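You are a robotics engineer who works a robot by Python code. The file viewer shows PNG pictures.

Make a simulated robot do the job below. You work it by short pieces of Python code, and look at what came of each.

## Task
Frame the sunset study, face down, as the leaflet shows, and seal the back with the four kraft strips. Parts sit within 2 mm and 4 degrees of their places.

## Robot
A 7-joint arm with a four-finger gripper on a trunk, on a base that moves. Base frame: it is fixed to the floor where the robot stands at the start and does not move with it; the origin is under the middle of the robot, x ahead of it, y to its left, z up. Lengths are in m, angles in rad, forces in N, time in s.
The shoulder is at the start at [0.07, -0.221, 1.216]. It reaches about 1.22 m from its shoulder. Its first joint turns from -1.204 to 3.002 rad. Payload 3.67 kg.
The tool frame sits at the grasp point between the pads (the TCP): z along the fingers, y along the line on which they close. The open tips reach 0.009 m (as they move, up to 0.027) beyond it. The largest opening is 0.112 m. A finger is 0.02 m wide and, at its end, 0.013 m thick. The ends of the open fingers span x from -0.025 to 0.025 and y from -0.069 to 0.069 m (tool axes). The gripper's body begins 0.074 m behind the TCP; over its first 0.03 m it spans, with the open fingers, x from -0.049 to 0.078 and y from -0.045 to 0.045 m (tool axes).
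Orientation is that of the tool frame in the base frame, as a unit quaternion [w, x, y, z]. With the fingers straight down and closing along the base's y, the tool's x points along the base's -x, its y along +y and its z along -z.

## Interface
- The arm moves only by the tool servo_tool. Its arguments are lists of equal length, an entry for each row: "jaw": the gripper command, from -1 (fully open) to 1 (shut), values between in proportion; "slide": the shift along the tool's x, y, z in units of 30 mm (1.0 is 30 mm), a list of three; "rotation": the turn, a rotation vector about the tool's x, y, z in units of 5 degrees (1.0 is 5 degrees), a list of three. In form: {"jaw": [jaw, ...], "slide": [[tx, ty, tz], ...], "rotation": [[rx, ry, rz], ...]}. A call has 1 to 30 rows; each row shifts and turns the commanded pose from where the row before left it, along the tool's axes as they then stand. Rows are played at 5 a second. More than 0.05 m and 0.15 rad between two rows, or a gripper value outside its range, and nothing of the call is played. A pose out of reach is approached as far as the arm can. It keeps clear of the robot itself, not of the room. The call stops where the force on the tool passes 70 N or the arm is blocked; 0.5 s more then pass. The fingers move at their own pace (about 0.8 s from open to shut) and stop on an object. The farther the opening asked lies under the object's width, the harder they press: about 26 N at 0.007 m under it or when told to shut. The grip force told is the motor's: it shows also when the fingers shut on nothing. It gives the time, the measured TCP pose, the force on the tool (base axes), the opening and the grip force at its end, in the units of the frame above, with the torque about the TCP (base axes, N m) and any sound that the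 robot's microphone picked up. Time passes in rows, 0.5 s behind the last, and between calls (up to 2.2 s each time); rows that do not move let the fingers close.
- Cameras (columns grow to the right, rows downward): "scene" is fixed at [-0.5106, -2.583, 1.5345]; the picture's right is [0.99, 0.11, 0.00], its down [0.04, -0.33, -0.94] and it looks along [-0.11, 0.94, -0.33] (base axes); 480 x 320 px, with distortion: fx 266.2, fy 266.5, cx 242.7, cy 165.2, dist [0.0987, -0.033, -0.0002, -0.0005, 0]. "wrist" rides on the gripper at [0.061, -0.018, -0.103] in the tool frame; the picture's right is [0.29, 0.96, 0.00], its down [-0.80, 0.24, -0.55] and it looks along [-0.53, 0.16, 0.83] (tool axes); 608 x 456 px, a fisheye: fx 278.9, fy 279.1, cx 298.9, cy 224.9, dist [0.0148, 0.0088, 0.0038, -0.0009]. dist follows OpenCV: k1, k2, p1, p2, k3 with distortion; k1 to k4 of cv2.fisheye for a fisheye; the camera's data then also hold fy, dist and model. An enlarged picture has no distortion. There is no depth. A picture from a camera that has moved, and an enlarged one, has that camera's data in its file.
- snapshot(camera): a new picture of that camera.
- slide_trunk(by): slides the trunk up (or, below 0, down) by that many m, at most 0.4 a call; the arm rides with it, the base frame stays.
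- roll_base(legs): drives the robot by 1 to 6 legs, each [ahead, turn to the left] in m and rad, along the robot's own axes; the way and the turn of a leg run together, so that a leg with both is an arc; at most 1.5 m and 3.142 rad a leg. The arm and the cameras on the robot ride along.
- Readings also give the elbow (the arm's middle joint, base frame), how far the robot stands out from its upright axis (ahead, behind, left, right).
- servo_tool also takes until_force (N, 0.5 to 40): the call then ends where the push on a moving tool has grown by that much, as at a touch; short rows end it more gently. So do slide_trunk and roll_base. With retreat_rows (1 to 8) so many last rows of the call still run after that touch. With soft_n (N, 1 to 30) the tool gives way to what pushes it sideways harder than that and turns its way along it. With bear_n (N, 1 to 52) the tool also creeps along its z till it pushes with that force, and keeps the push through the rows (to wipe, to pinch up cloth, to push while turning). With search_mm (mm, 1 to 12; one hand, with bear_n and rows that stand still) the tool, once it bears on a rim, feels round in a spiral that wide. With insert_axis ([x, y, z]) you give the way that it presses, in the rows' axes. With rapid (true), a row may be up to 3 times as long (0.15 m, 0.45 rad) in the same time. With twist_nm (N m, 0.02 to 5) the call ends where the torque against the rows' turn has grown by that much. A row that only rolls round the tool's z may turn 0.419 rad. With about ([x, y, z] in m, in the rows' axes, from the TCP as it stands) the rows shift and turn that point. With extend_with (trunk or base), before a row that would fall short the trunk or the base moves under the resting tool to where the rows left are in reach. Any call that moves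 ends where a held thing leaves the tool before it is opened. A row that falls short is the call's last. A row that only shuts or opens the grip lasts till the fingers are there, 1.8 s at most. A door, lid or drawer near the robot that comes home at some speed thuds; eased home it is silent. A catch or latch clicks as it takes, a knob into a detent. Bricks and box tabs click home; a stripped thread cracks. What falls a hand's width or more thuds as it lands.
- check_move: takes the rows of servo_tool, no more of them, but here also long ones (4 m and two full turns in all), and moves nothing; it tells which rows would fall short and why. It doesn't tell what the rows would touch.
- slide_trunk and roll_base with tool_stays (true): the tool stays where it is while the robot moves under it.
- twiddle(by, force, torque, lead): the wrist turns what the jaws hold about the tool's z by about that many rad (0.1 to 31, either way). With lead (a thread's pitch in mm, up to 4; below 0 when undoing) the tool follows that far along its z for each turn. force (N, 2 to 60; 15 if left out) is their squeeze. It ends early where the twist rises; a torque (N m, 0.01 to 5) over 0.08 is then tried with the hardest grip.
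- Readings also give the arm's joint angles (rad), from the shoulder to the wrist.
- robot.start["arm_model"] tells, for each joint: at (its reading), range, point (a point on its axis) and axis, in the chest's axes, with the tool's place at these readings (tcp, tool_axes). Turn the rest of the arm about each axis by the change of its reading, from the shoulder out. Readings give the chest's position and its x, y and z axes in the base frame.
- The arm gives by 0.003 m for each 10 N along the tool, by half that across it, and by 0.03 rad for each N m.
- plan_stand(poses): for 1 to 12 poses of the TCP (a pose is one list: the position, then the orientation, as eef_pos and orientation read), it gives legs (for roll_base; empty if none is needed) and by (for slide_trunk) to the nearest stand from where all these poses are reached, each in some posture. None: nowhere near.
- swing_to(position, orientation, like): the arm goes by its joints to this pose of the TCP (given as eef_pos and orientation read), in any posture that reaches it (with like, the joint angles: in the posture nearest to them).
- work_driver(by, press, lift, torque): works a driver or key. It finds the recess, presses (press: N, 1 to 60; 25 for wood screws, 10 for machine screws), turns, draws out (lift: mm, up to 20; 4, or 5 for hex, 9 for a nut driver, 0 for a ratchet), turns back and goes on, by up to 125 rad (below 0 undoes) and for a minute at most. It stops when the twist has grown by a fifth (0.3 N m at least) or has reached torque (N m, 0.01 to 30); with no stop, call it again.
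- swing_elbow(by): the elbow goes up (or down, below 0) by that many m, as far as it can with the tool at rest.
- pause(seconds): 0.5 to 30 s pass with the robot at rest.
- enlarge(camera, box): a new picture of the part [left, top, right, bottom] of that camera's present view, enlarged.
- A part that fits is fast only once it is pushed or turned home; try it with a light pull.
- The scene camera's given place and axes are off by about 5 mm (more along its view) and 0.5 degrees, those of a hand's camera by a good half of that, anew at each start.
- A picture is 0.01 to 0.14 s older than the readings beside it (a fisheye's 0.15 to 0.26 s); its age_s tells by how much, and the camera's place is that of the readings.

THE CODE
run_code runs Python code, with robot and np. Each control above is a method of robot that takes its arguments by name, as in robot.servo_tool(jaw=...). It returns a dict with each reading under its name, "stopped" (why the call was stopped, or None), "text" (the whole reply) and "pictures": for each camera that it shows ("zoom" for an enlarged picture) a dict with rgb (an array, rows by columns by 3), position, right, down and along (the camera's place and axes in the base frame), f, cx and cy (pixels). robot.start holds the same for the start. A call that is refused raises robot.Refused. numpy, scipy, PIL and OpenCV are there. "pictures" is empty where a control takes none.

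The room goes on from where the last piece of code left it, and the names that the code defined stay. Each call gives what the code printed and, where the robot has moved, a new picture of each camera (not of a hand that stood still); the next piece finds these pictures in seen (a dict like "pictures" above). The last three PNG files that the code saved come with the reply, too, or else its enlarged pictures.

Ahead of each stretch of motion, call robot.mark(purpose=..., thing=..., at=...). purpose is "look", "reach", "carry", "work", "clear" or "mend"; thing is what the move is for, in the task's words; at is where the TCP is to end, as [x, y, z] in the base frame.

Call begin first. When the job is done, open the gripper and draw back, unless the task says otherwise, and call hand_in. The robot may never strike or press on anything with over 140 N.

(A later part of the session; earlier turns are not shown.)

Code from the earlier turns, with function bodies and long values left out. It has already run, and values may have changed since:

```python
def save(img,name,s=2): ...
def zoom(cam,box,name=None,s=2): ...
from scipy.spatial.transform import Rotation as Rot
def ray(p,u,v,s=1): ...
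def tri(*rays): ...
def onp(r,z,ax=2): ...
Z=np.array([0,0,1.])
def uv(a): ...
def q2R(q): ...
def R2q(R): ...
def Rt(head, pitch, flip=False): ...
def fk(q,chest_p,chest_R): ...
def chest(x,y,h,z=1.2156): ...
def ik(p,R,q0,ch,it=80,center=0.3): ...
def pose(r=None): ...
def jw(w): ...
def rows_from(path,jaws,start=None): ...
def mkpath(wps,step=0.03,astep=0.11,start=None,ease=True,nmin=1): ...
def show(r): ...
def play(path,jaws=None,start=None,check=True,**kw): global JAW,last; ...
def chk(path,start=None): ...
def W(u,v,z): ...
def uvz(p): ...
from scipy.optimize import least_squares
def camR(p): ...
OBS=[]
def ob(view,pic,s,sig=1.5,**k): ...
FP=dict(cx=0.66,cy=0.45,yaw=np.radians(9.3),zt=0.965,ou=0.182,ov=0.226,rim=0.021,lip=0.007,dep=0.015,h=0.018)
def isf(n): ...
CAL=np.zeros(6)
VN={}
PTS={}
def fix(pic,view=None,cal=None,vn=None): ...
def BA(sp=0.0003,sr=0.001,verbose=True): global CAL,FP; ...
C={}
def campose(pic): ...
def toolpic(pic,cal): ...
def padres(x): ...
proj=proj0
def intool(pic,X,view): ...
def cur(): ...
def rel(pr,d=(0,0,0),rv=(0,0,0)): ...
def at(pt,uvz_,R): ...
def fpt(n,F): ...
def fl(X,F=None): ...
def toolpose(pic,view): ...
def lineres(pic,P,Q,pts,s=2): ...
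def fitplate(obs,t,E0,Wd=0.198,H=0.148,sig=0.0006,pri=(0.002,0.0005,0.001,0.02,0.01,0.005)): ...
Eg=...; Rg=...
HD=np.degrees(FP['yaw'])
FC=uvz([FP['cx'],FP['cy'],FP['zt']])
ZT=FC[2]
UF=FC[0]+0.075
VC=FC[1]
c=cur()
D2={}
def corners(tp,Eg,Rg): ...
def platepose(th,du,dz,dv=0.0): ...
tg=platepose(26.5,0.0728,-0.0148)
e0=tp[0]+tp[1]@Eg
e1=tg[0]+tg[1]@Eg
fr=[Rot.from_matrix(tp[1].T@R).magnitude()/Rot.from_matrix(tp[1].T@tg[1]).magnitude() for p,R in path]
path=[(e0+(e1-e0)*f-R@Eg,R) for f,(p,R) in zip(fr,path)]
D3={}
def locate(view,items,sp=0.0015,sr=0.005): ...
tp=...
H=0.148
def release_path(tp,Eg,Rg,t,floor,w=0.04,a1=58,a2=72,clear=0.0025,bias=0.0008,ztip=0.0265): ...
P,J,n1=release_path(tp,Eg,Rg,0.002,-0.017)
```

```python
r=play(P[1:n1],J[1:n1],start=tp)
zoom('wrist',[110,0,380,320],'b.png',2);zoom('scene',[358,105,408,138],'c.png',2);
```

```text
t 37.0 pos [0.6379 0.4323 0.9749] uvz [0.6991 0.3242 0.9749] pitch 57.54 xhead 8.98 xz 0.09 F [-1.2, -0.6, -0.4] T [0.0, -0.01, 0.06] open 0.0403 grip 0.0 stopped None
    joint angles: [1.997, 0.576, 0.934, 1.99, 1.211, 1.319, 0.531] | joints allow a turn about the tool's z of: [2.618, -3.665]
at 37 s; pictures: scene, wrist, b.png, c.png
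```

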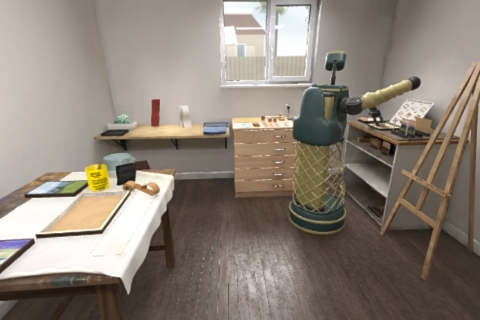

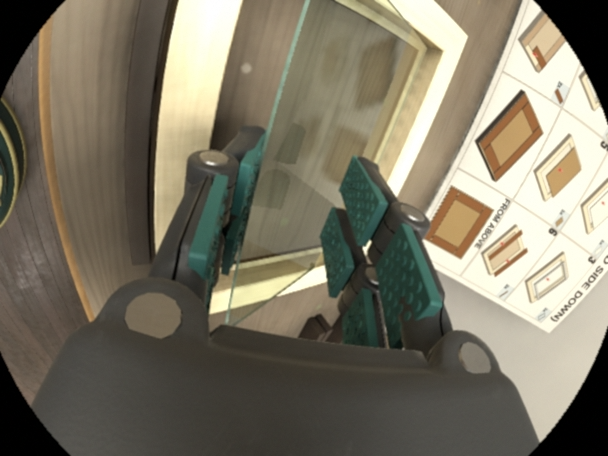

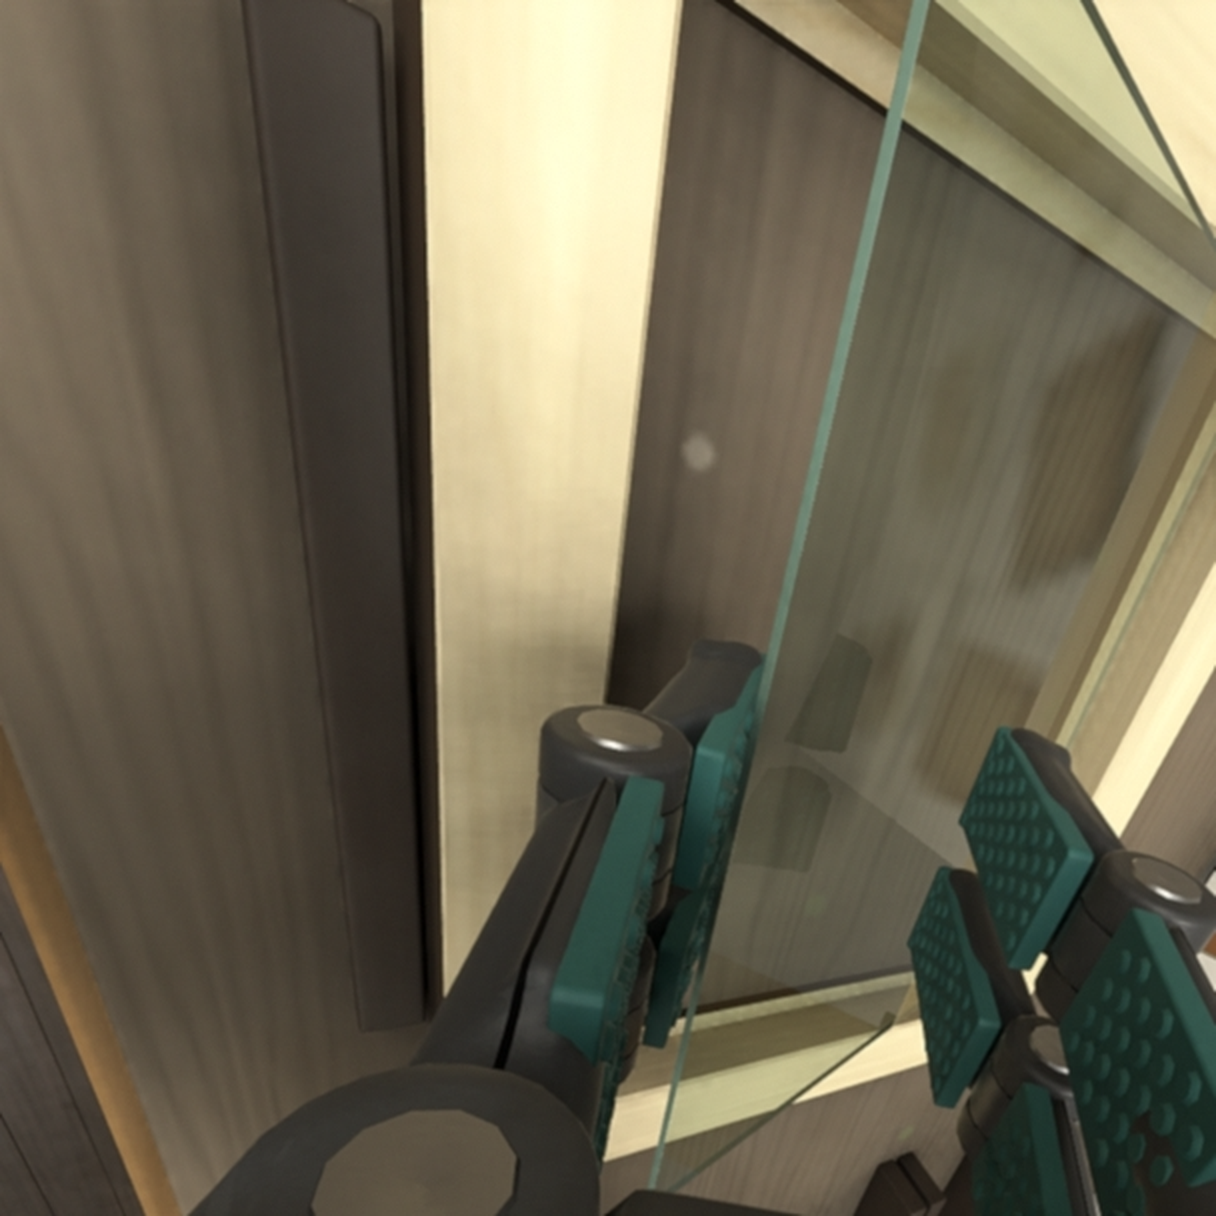

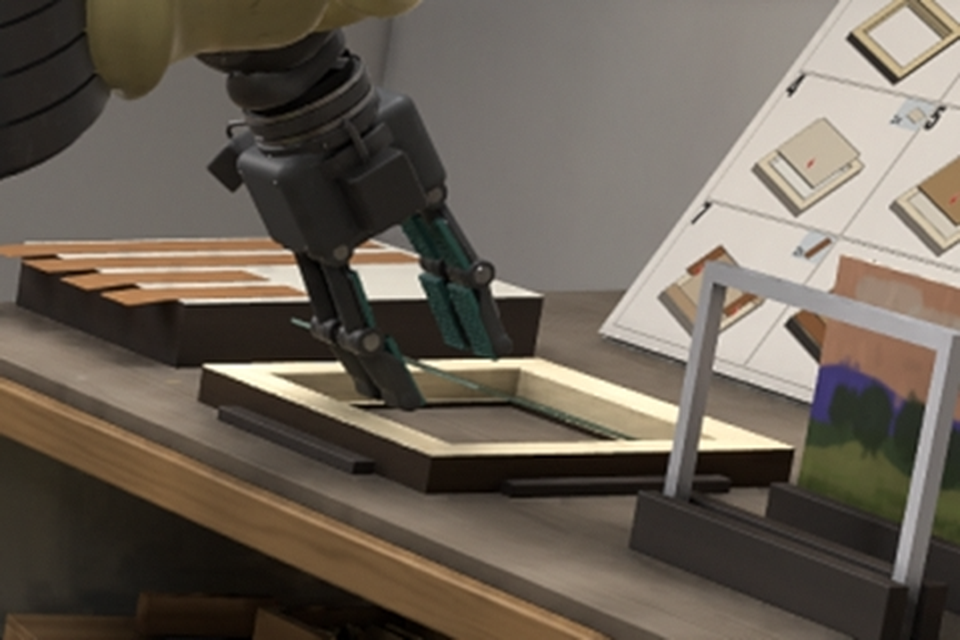

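```python
r=play(P[n1:],J[n1:],start=P[n1-1])
F1={};F1['f']=zoom('wrist',[200,0,500,320],'b.png',2);zoom('scene',[358,105,408,138],'c.png',2);
```

```text
t 39.5 pos [0.6175 0.4293 0.9717] uvz [0.6784 0.3245 0.9717] pitch 71.44 xhead 9.00 xz 0.26 F [0.0, -0.7, -0.5] T [0.01, 0.0, -0.01] open 0.04 grip 0.1 stopped None
    joint angles: [1.972, 0.625, 0.997, 1.95, 1.44, 1.255, 0.382] | joints allow a turn about the tool's z of: [2.618, -3.316]
at 40 s; pictures: scene, wrist, b.png, c.png
```

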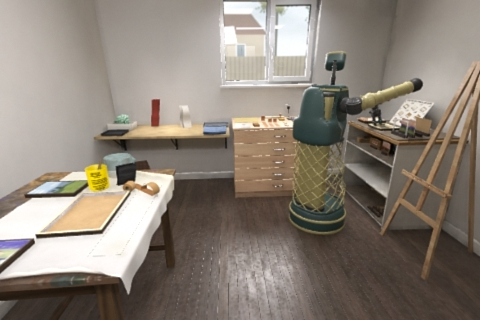

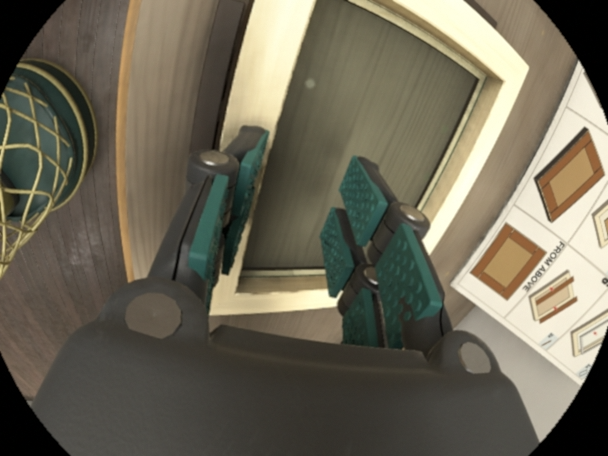

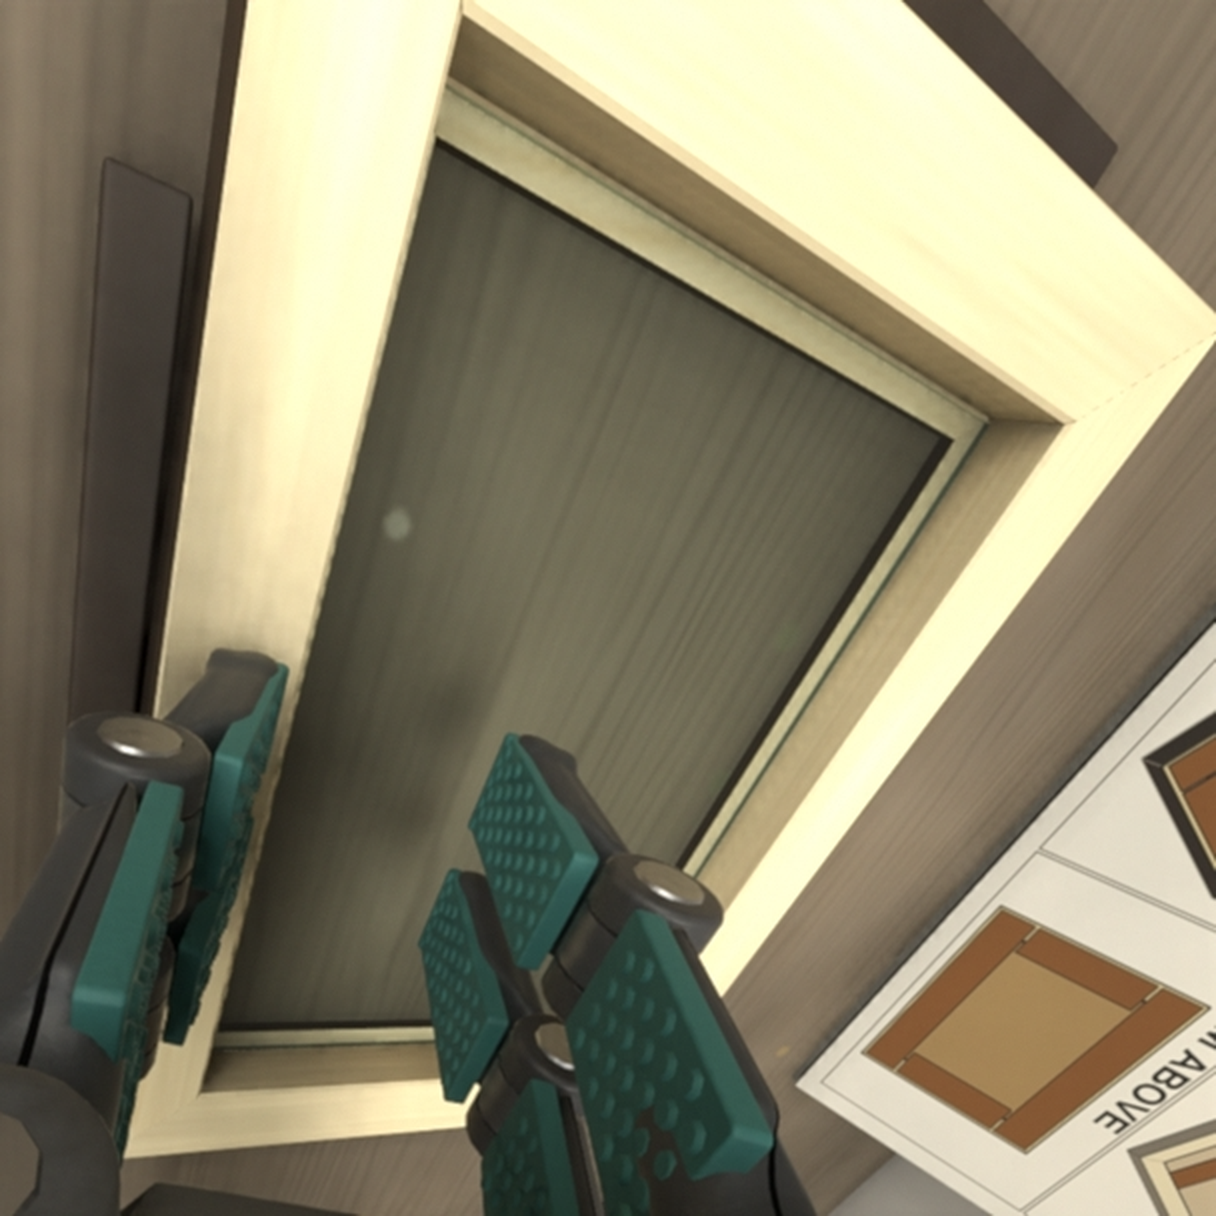

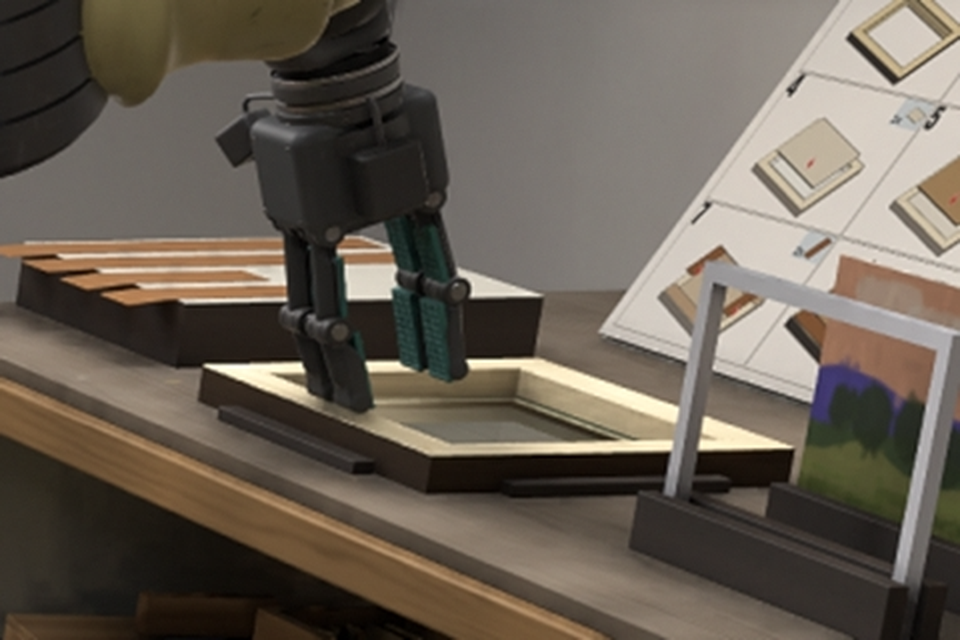

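```python
c=cur();Rd=Rt(HD,90,True)
robot.mark(purpose='reach',thing='spacer',at=[float(a) for a in W(0.6975,-0.0315,1.06)])
path=mkpath([(W(0.682,0.30,1.02),Rt(HD,76,True)),(W(0.692,0.16,1.115),Rt(HD,87,True)),(W(0.6975,-0.02,1.125),Rd)],step=0.035,start=c);chk(path,c)
r=play(path,jw(0.04),start=c)
H1={};H1['g']=zoom('wrist',[225,10,400,310],'a.png',2);H1['r']=zoom('wrist',[330,20,560,300],'b.png',2)
```

```text
14 rows: every row is in reach
t 42.7 pos [0.6932 0.0924 1.1242] uvz [ 0.699  -0.0202  1.1242] pitch 89.84 xhead 9.82 xz -0.01 F [0.3, 0.8, 0.1] T [-0.02, 0.01, 0.02] open 0.04 grip 0.2 stopped None
    joint angles: [2.323, 1.396, 1.038, 2.159, 1.785, 1.679, -0.195] | joints allow a turn about the tool's z of: [3.142, -2.793]
at 43 s; pictures: scene, wrist, a.png, b.png
```

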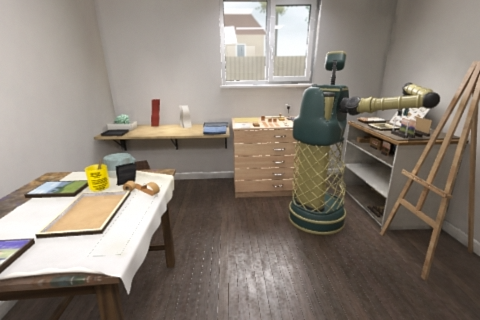

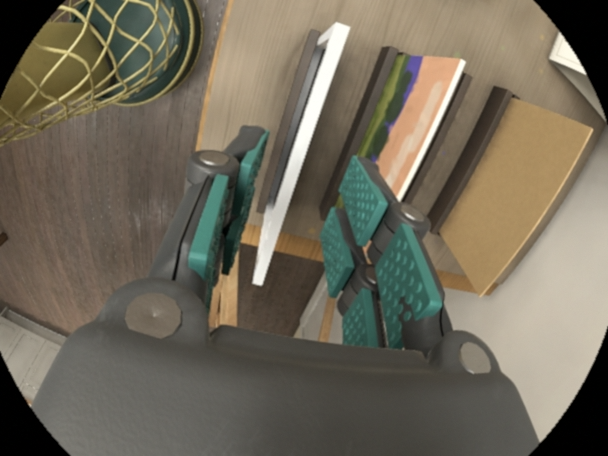

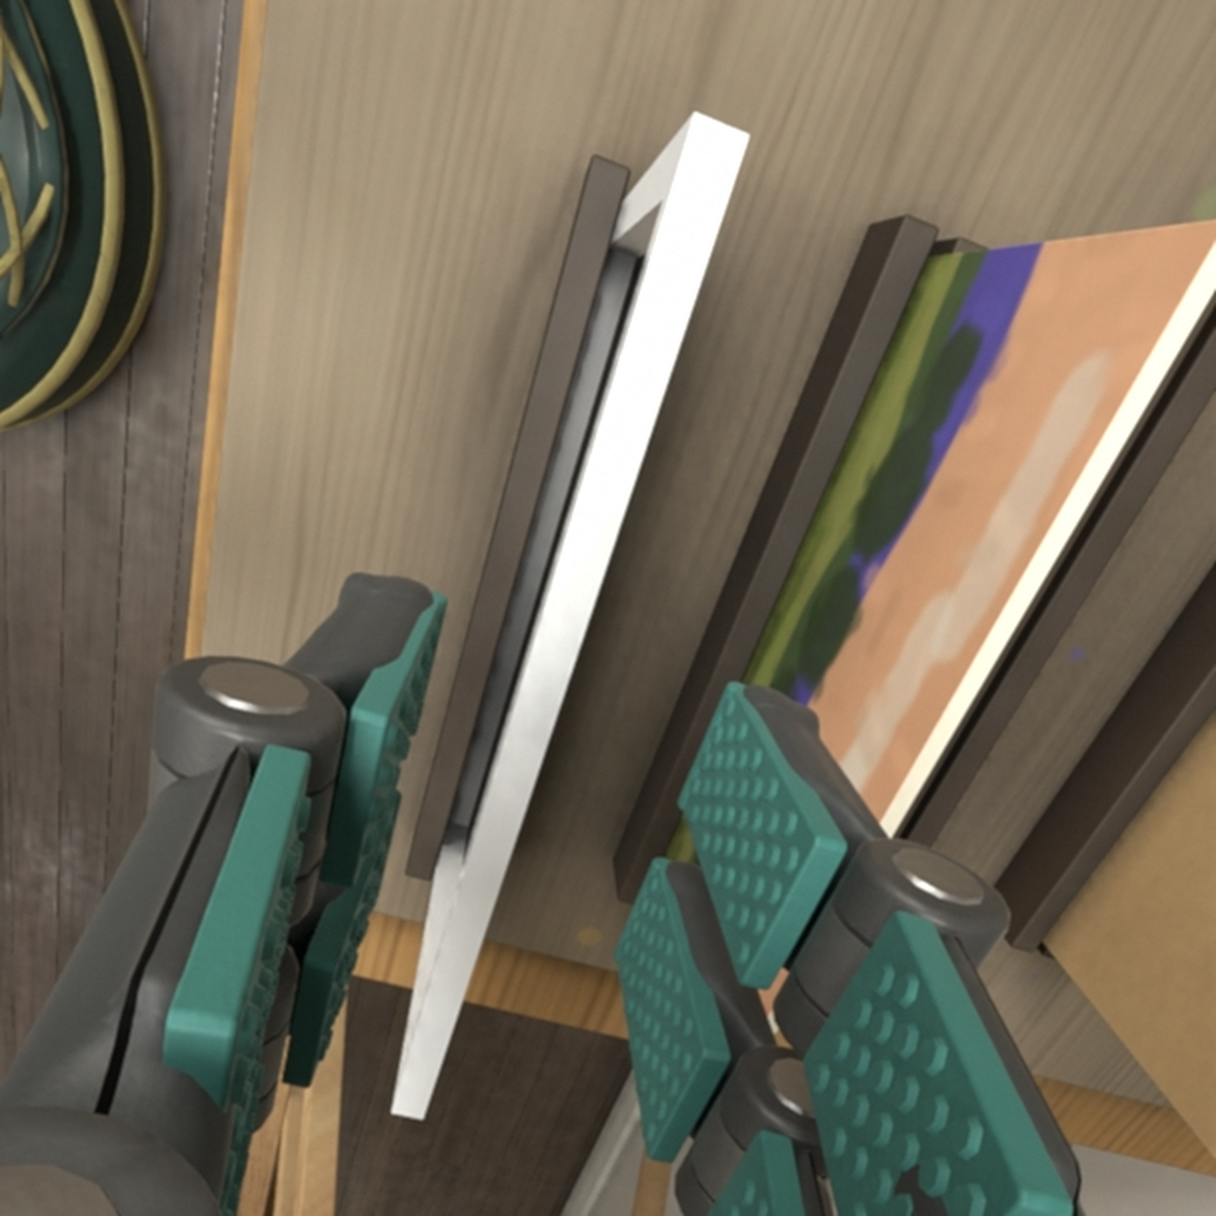

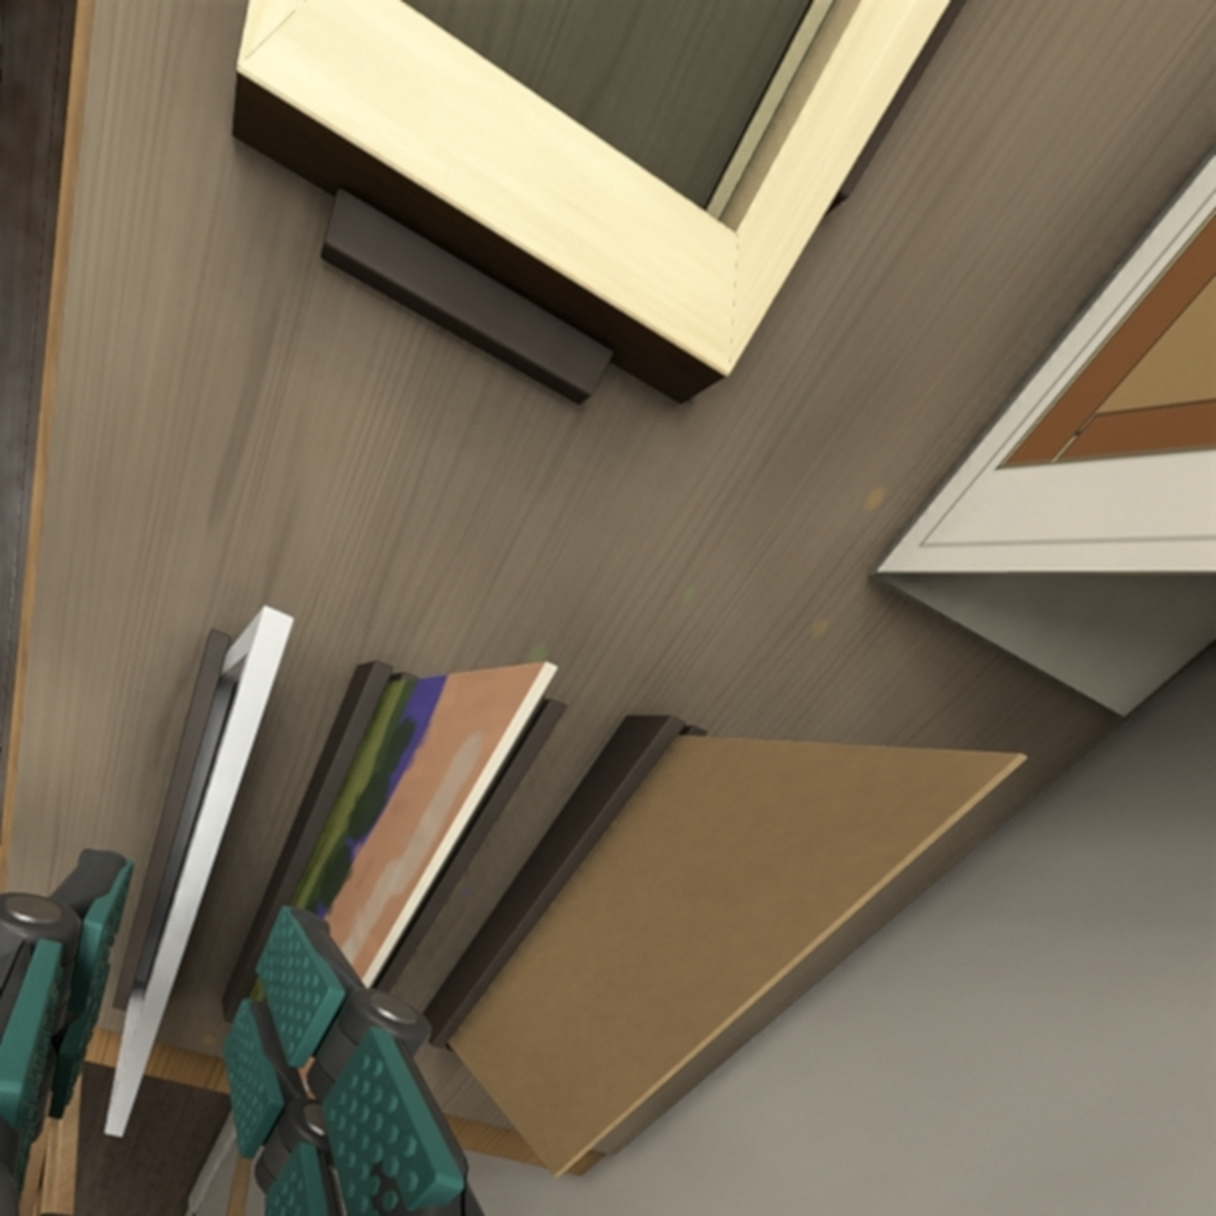

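```python
OBS[:]=[o for o in OBS if not(o[0]=='A' and o[2] in('spc_h0',))]
ob('H1',H1['g'],2,spc_h0=(695,111),spc_h1=(750,135),spc_l0=(391,1114),spc_l1=(423,1120),ss_h0=(907,214),sp_h0=(594,154))
ob('H1',H1['r'],2,o_nl=(237,72),o_fl=(728,376),b_nl=(233,134),b_fl=(683,403),dot5=(875,498),dot7=(689,594),lf_l=(877,572),sd_h=(551,664),bk_h=(1022,756))
ob('C',C['l'],2,spc_l0=(412,1173),spc_l1=(447,1180),sp_h0=(589,211))
BA(sp=0.001,sr=0.004)
for n in ('spc_h0','spc_h1','spc_l0','spc_l1','sd_h','bk_h'):print(n,uvz(PTS[n]),intool(H1['g'],PTS[n],'H1'))
print(np.linalg.norm(PTS['spc_h0']-PTS['spc_l0']),np.linalg.norm(PTS['gl_h']-PTS['gl_l']))
```

```text
cost 49.289538905687174 n 305
CAL [ 0.0005 -0.0009  0.0046 -0.0002  0.0024  0.0011] [0.0004 0.0005 0.0007 0.0019 0.0018 0.0013]
{'cx': (0.6856, 0.0008), 'cy': (0.4453, 0.0007), 'yaw': (0.1607, 0.002), 'zt': (0.9317, 0.0011), 'ou': (0.2003, 0.0005), 'ov': (0.2505, 0.0007), 'rim': (0.0245, 0.0001), 'lip': (0.0067, 0.0001), 'dep': (0.0175, 0.0003), 'h': (0.0205, 0.0003), 'ch': (0.0007, 0.0001)} 9.208475145289068
A [ 0.0003  0.0006 -0.0005  0.0083  0.0013  0.0021]
B [-0.0001  0.0009  0.0003 -0.0027 -0.0004  0.0013]
C [-0.0005 -0.0002  0.0001  0.0009  0.0026 -0.0084]
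D [-0.0007 -0.      0.001  -0.0015 -0.0022 -0.0022]
H1 [ 0.0005 -0.0008 -0.0002  0.0005  0.0011 -0.    ]
S [ 0.0002 -0.0001 -0.0005 -0.0004  0.0017  0.0048]
  big B i_nl [-3.0184 -0.2395]
  big D i_fh [-7.4986  3.7301]
  big D i_nl [ 0.4034 -6.1942]
spc_h0 [0.6938 0.0674 1.0598] [ 0.0868 -0.0042  0.064 ]
spc_h1 [0.7019 0.0675 1.0592] [0.0868 0.0039 0.0647]
spc_l0 [ 0.6937 -0.1318  1.0594] [-0.1124 -0.0057  0.0641]
spc_l1 [ 0.7019 -0.1316  1.0594] [-0.1123  0.0024  0.0641]
sd_h [0.7733 0.0795 1.059 ] [0.0983 0.0754 0.0651]
bk_h [0.9237 0.1032 1.059 ] [0.1209 0.226  0.0656]
0.19919056507934793 0.19976695124260527
at 43 s; pictures: none, as the robot has not moved
```

```python
U,V=uv(np.degrees(FP['yaw']));HD=np.degrees(FP['yaw']);FC=uvz([FP['cx'],FP['cy'],FP['zt']]);ZT=FC[2];UF=FC[0]+0.075;VC=FC[1]
def grasp_plate(name,d,yaw,t,w0):
    c0=cur()
    g=rel(c0,d,(0,0,yaw));mid=rel(c0,(d[0],d[1],d[2]-0.03),(0,0,yaw))
    robot.mark(purpose='reach',thing=name,at=[float(a) for a in g[0]])
    path=mkpath([mid,g],step=0.016,start=c0);n=len(path)
    r=play(path+[g]*4,list(np.linspace(jw(w0),jw(0.018+t),n))+[1]*4,start=c0)
    c1=cur();err=np.r_[g[1].T@(c1[0]-g[0]),Rot.from_matrix(g[1].T@c1[1]).as_rotvec()];print('grasp err',err)
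    if r['stopped'] or abs(r['opening']-t)>0.002:return None
    robot.mark(purpose='carry',thing=name,at=[float(a) for a in W(FC[0]-0.058,VC,ZT+0.05)])
    up=[(c1[0]+Z*h,c1[1]) for h in np.r_[0.002,0.005,0.005+np.arange(1,8)*0.005]]
    r=play(up,1,start=c1,until_force=5)
    return err
err=grasp_plate('spacer',(-0.0128,-0.0009,0.0632),0.0075,0.008,0.04)
zoom('wrist',[280,0,400,200],'b.png',2)
zoom('scene',[385,105,439,141],'c.png',2);
```

```text
t 45.6 pos [0.6933 0.0802 1.061 ] uvz [ 0.6972 -0.0318  1.061 ] pitch 90.00 xhead 8.76 xz 0.00 F [-1.4, -0.4, -0.5] T [0.01, 0.0, 0.02] open 0.007 grip 26.1 stopped None
    mean force: [0.18, 0.17, 0.16] | joint angles: [2.269, 1.445, 0.976, 2.192, 1.695, 1.604, -0.201] | joints allow a turn about the tool's z of: [3.142, -2.793]
grasp err [0.0008 0.0001 0.0002 0.0033 0.0002 0.0049]
t 47.9 pos [0.6957 0.08   1.1005] uvz [ 0.6995 -0.0324  1.1005] pitch 90.00 xhead 8.76 xz 0.00 F [0.6, 0.3, -0.3] T [0.04, -0.01, -0.02] open 0.007 grip 26.0 stopped None
    joint angles: [2.32, 1.431, 1.007, 2.175, 1.752, 1.663, -0.201] | joints allow a turn about the tool's z of: [3.142, -2.793]
at 48 s; pictures: scene, wrist, b.png, c.png
```

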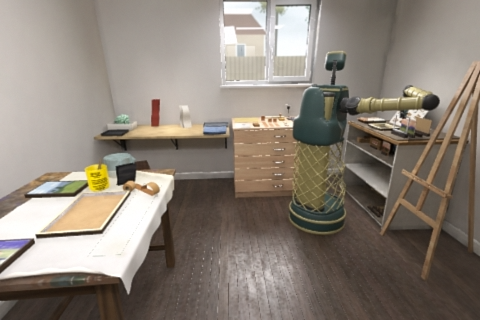

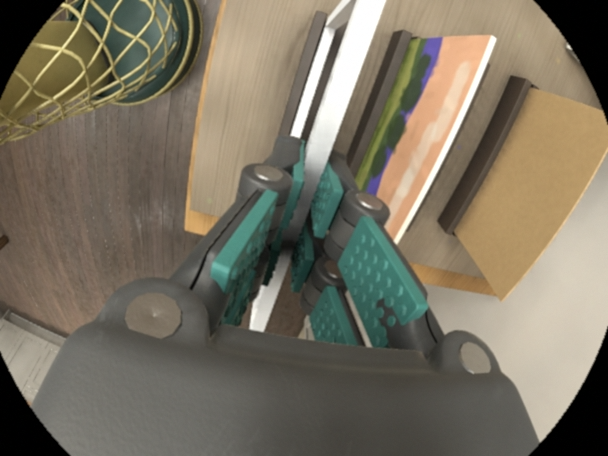

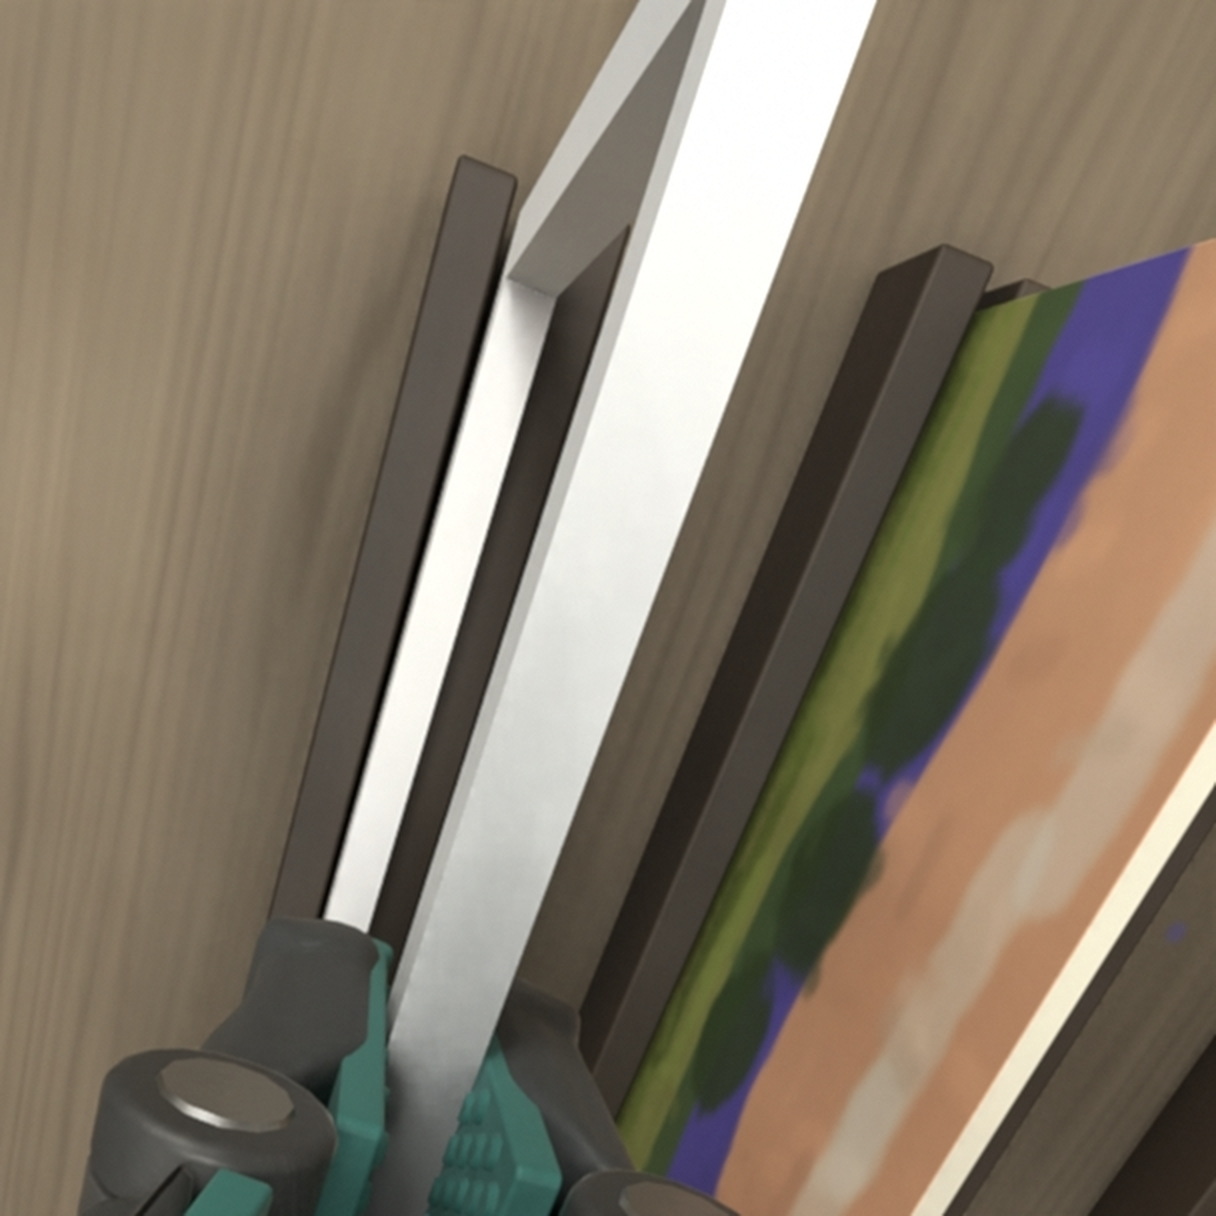

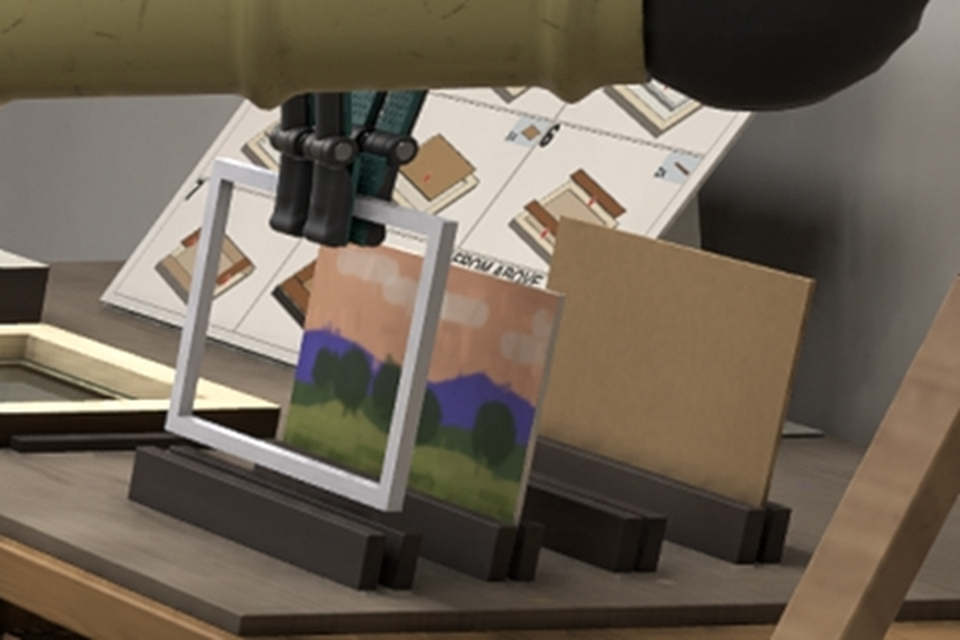

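```python
H=0.1488;Wd=0.1988
zp=zoom('wrist',[280,0,400,200])
Eg,Rg=fitplate([(zp,'side',-1,[(519,213),(640,0)]),(zp,'bot',-1,[(519,213),(323,917)]),(zp,'top',-1,[(727,0),(395,1040)]),(zp,'top',1,[(877,0),(495,1035)])],0.008,np.array([-0.0008,0,0.1497]),Wd,H)
print(Eg)
def corners(tp,Eg,Rg,t=0):
    for a,d in ((1,0),(-1,0),(1,1),(-1,1)):print('  corner',a,d,fl(tp[0]+tp[1]@(Eg+Rg@[a*Wd/2,-t/2,-d*H])))
c5=cur();u0,v0,z0=uvz(c5[0])
pre=platepose(33,0.064,0.0085)
path=mkpath([(W(u0,v0+0.04,z0+0.014),c5[1]),(W(u0+0.003,0.20,z0+0.015),Rt(HD,84,True)),platepose(55,0.04,0.028,-0.025),pre],step=0.028,astep=0.11,start=c5)
chk(path,c5)
r=play(path,1,start=c5)
D={};D['c']=zoom('wrist',[280,0,380,80],'a.png',2);D['f']=zoom('wrist',[110,0,380,320],'b.png',2)
```

```text
plate [ 0.003   0.0001 -0.0008  0.0055 -0.0024 -0.0053] [0.0006 0.0001 0.0006 0.0009 0.005  0.0011] [-0.   0.3 -1.6  1.6  1.7 -1.5 -0.5  0.1  1.5  0.2 -0.8  0.3 -0.2 -1.1]
[ 0.0018 -0.0007  0.1489]
19 rows: every row is in reach
t 52.8 pos [0.6254 0.4343 1.0176] uvz [0.6868 0.3286 1.0176] pitch 32.92 xhead 9.07 xz -0.13 F [0.3, -0.1, 0.1] T [0.0, 0.01, 0.02] open 0.007 grip 25.5 stopped None
    joint angles: [2.046, 0.442, 0.85, 2.094, 0.922, 1.587, 0.785] | joints allow a turn about the tool's z of: [2.618, -4.189]
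at 53 s; pictures: scene, wrist, a.png, b.png
```

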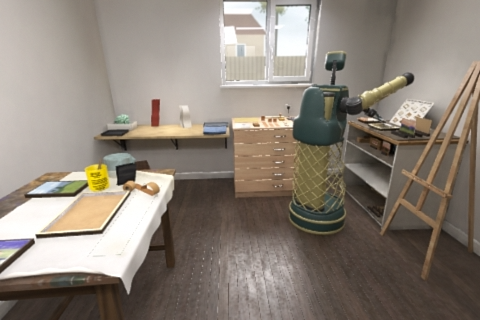

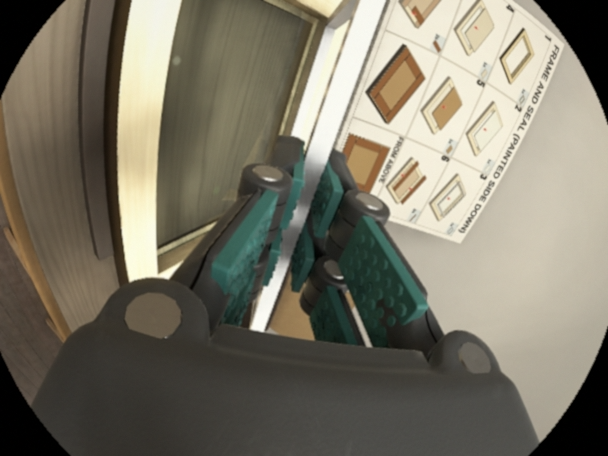

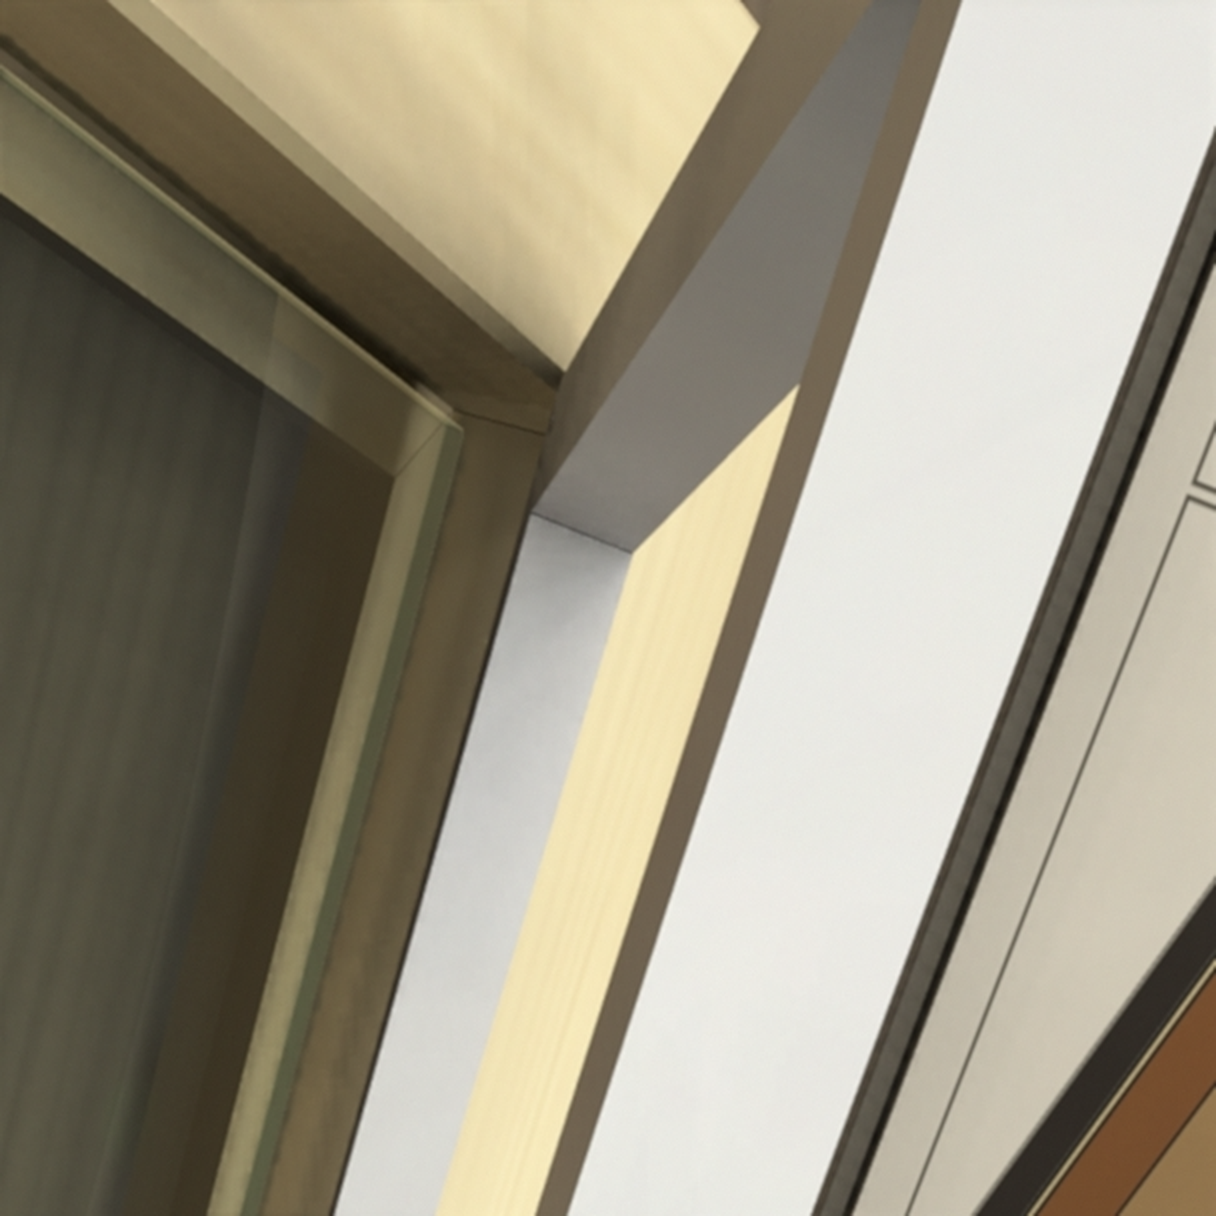

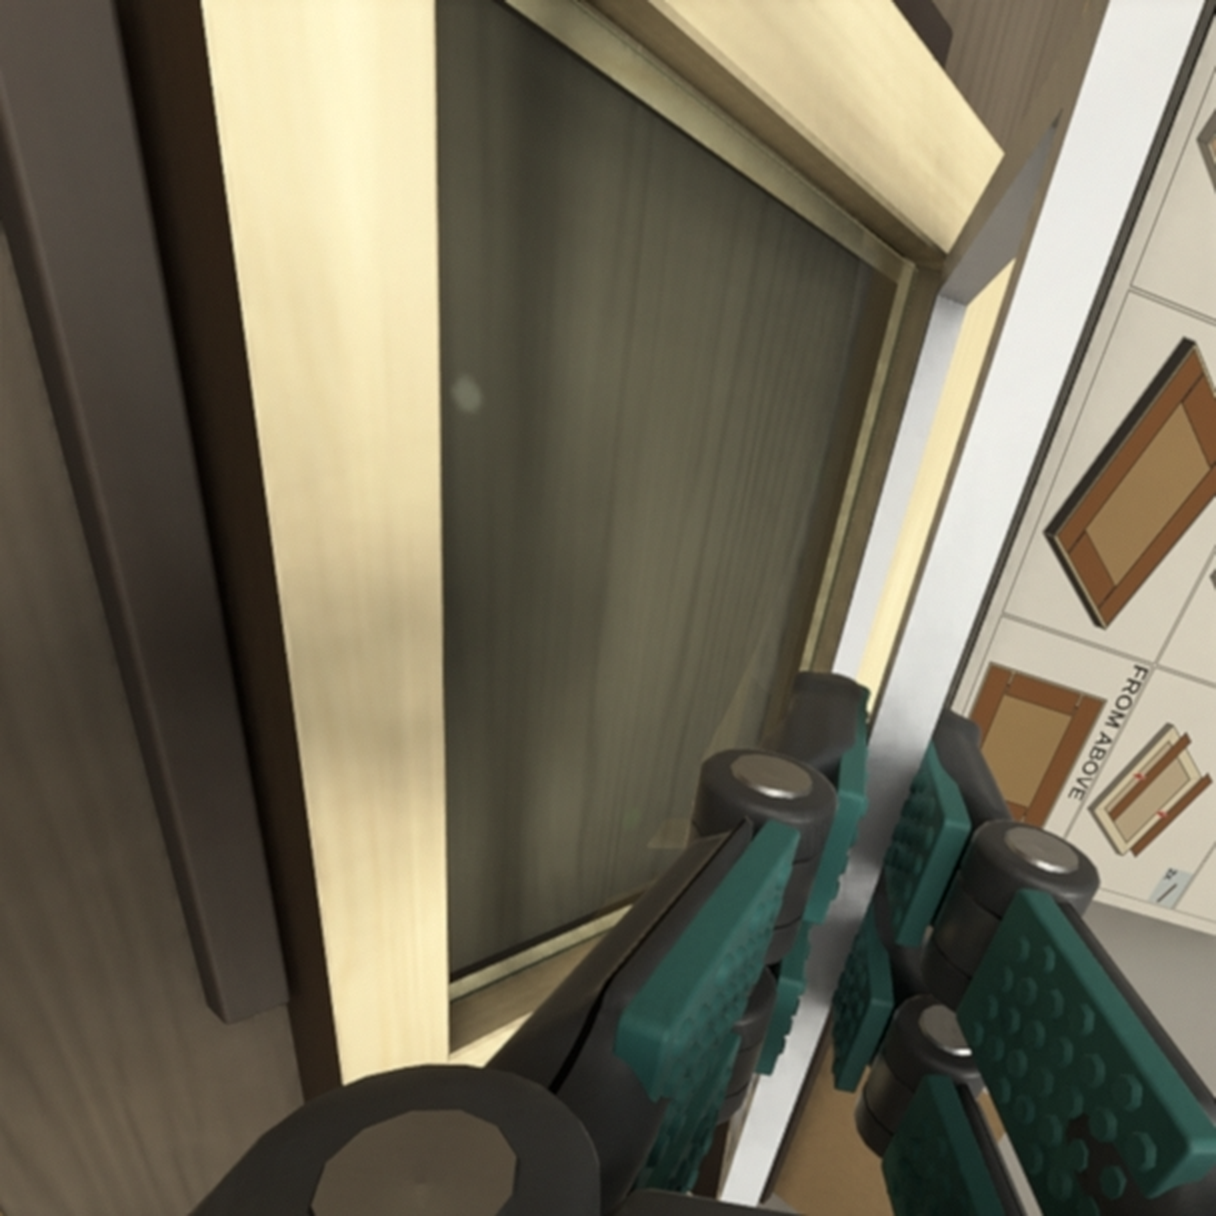

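```python
tp=locate('E1',[(D['c'],dict(l_fh=(392,478),w_nh__w_fh=[(108,0),(558,387)],l_nh__l_fh=[(0,193)],w_fh__r_fh=[(545,433)])),(D['f'],dict(w_nl=(449,1054),dot3=(467,394),o_nl__o_nh=[(201,0),(343,1082)],i_nl__i_nh=[(436,0)],o_nh__o_fh=[(892,0),(1003,154)]))])
Eg,Rg=fitplate([(D['c'],'side',-1,[(565,372),(760,28)]),(D['c'],'bot',-1,[(565,372),(332,1215)]),(D['c'],'top',-1,[(962,0),(568,1215)]),(D['c'],'top',1,[(1215,128),(812,1215)]),(D['f'],'top',-1,[(720,1200)]),(D['f'],'top',1,[(758,1205)]),(D['f'],'side2',-1,[(720,1200)]),(D['f'],'side2',1,[(758,1205)])],0.008,np.array([0.001,0,0.1497]),Wd,H)
corners(tp,Eg,Rg,0.008)
print(onp(ray(toolpic(D['f'],CAL),739,1202,2),0.001))
```

```text
locate [ 0.2 -0.3  0.  -0.8  0.1  0.2 -0.3  0.   1.1  0.4 -0.3  0.4  1.2 -0.2  0.4 -0.9  0.4 -1.1  0.2  0.   0.3] 
 true-meas [-0.0021  0.0001 -0.0003] [ 0.0015 -0.0006  0.0005]
plate [ 0.003   0.0004  0.0022  0.0009  0.0051 -0.0044] [0.0007 0.0001 0.0004 0.0009 0.0051 0.0009] [-1.1 -1.8  1.4  1.2  2.   2.8 -2.2 -2.1  6.  -1.2 -2.2  7.9  1.5  0.8  2.2  0.   0.5 -0.9]
  corner 1 0 [ 0.062   0.1027 -0.0004]
  corner -1 0 [ 0.0627 -0.0961 -0.0002]
  corner 1 1 [-0.063   0.1023  0.0804]
  corner -1 1 [-0.0623 -0.0965  0.0806]
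[-0.0865  0.0001  0.001 ]
at 53 s; pictures: none, as the robot has not moved
```

```python
Eg,Rg=fitplate([(D['c'],'side',-1,[(565,372),(760,28)]),(D['f'],'side',-1,[(1003,154),(1075,35)]),(D['c'],'bot',-1,[(565,372),(332,1215)]),(D['c'],'top',-1,[(962,0),(568,1215)]),(D['c'],'top',1,[(1215,128),(812,1215)]),(D['f'],'top',-1,[(720,1200)]),(D['f'],'top',1,[(758,1205)])],0.008,np.array([0.0,0,0.1497]),Wd,H,sig=0.001)
corners(tp,Eg,Rg,0.008);print(Eg)
zoom('wrist',[310,0,360,45],'a.png',2);zoom('scene',[365,108,410,138],'c.png',2.5);
```

```text
plate [ 0.0013 -0.0002 -0.0006  0.0004  0.0097 -0.0036] [0.0006 0.0001 0.0007 0.0014 0.006  0.0013] [ 0.1  0.5  1.5 -1.4 -0.3 -0.6  0.2  0.3  0.1 -0.3  1.6 -1.6  0.6 -0.3 -0.6  0.   1.  -0.7]
  corner 1 0 [0.059  0.1006 0.001 ]
  corner -1 0 [ 0.0604 -0.0982  0.0005]
  corner 1 1 [-0.066   0.0996  0.0817]
  corner -1 1 [-0.0646 -0.0992  0.0813]
[ 0.0026 -0.0002  0.1491]
at 53 s; pictures: a.png, c.png
```

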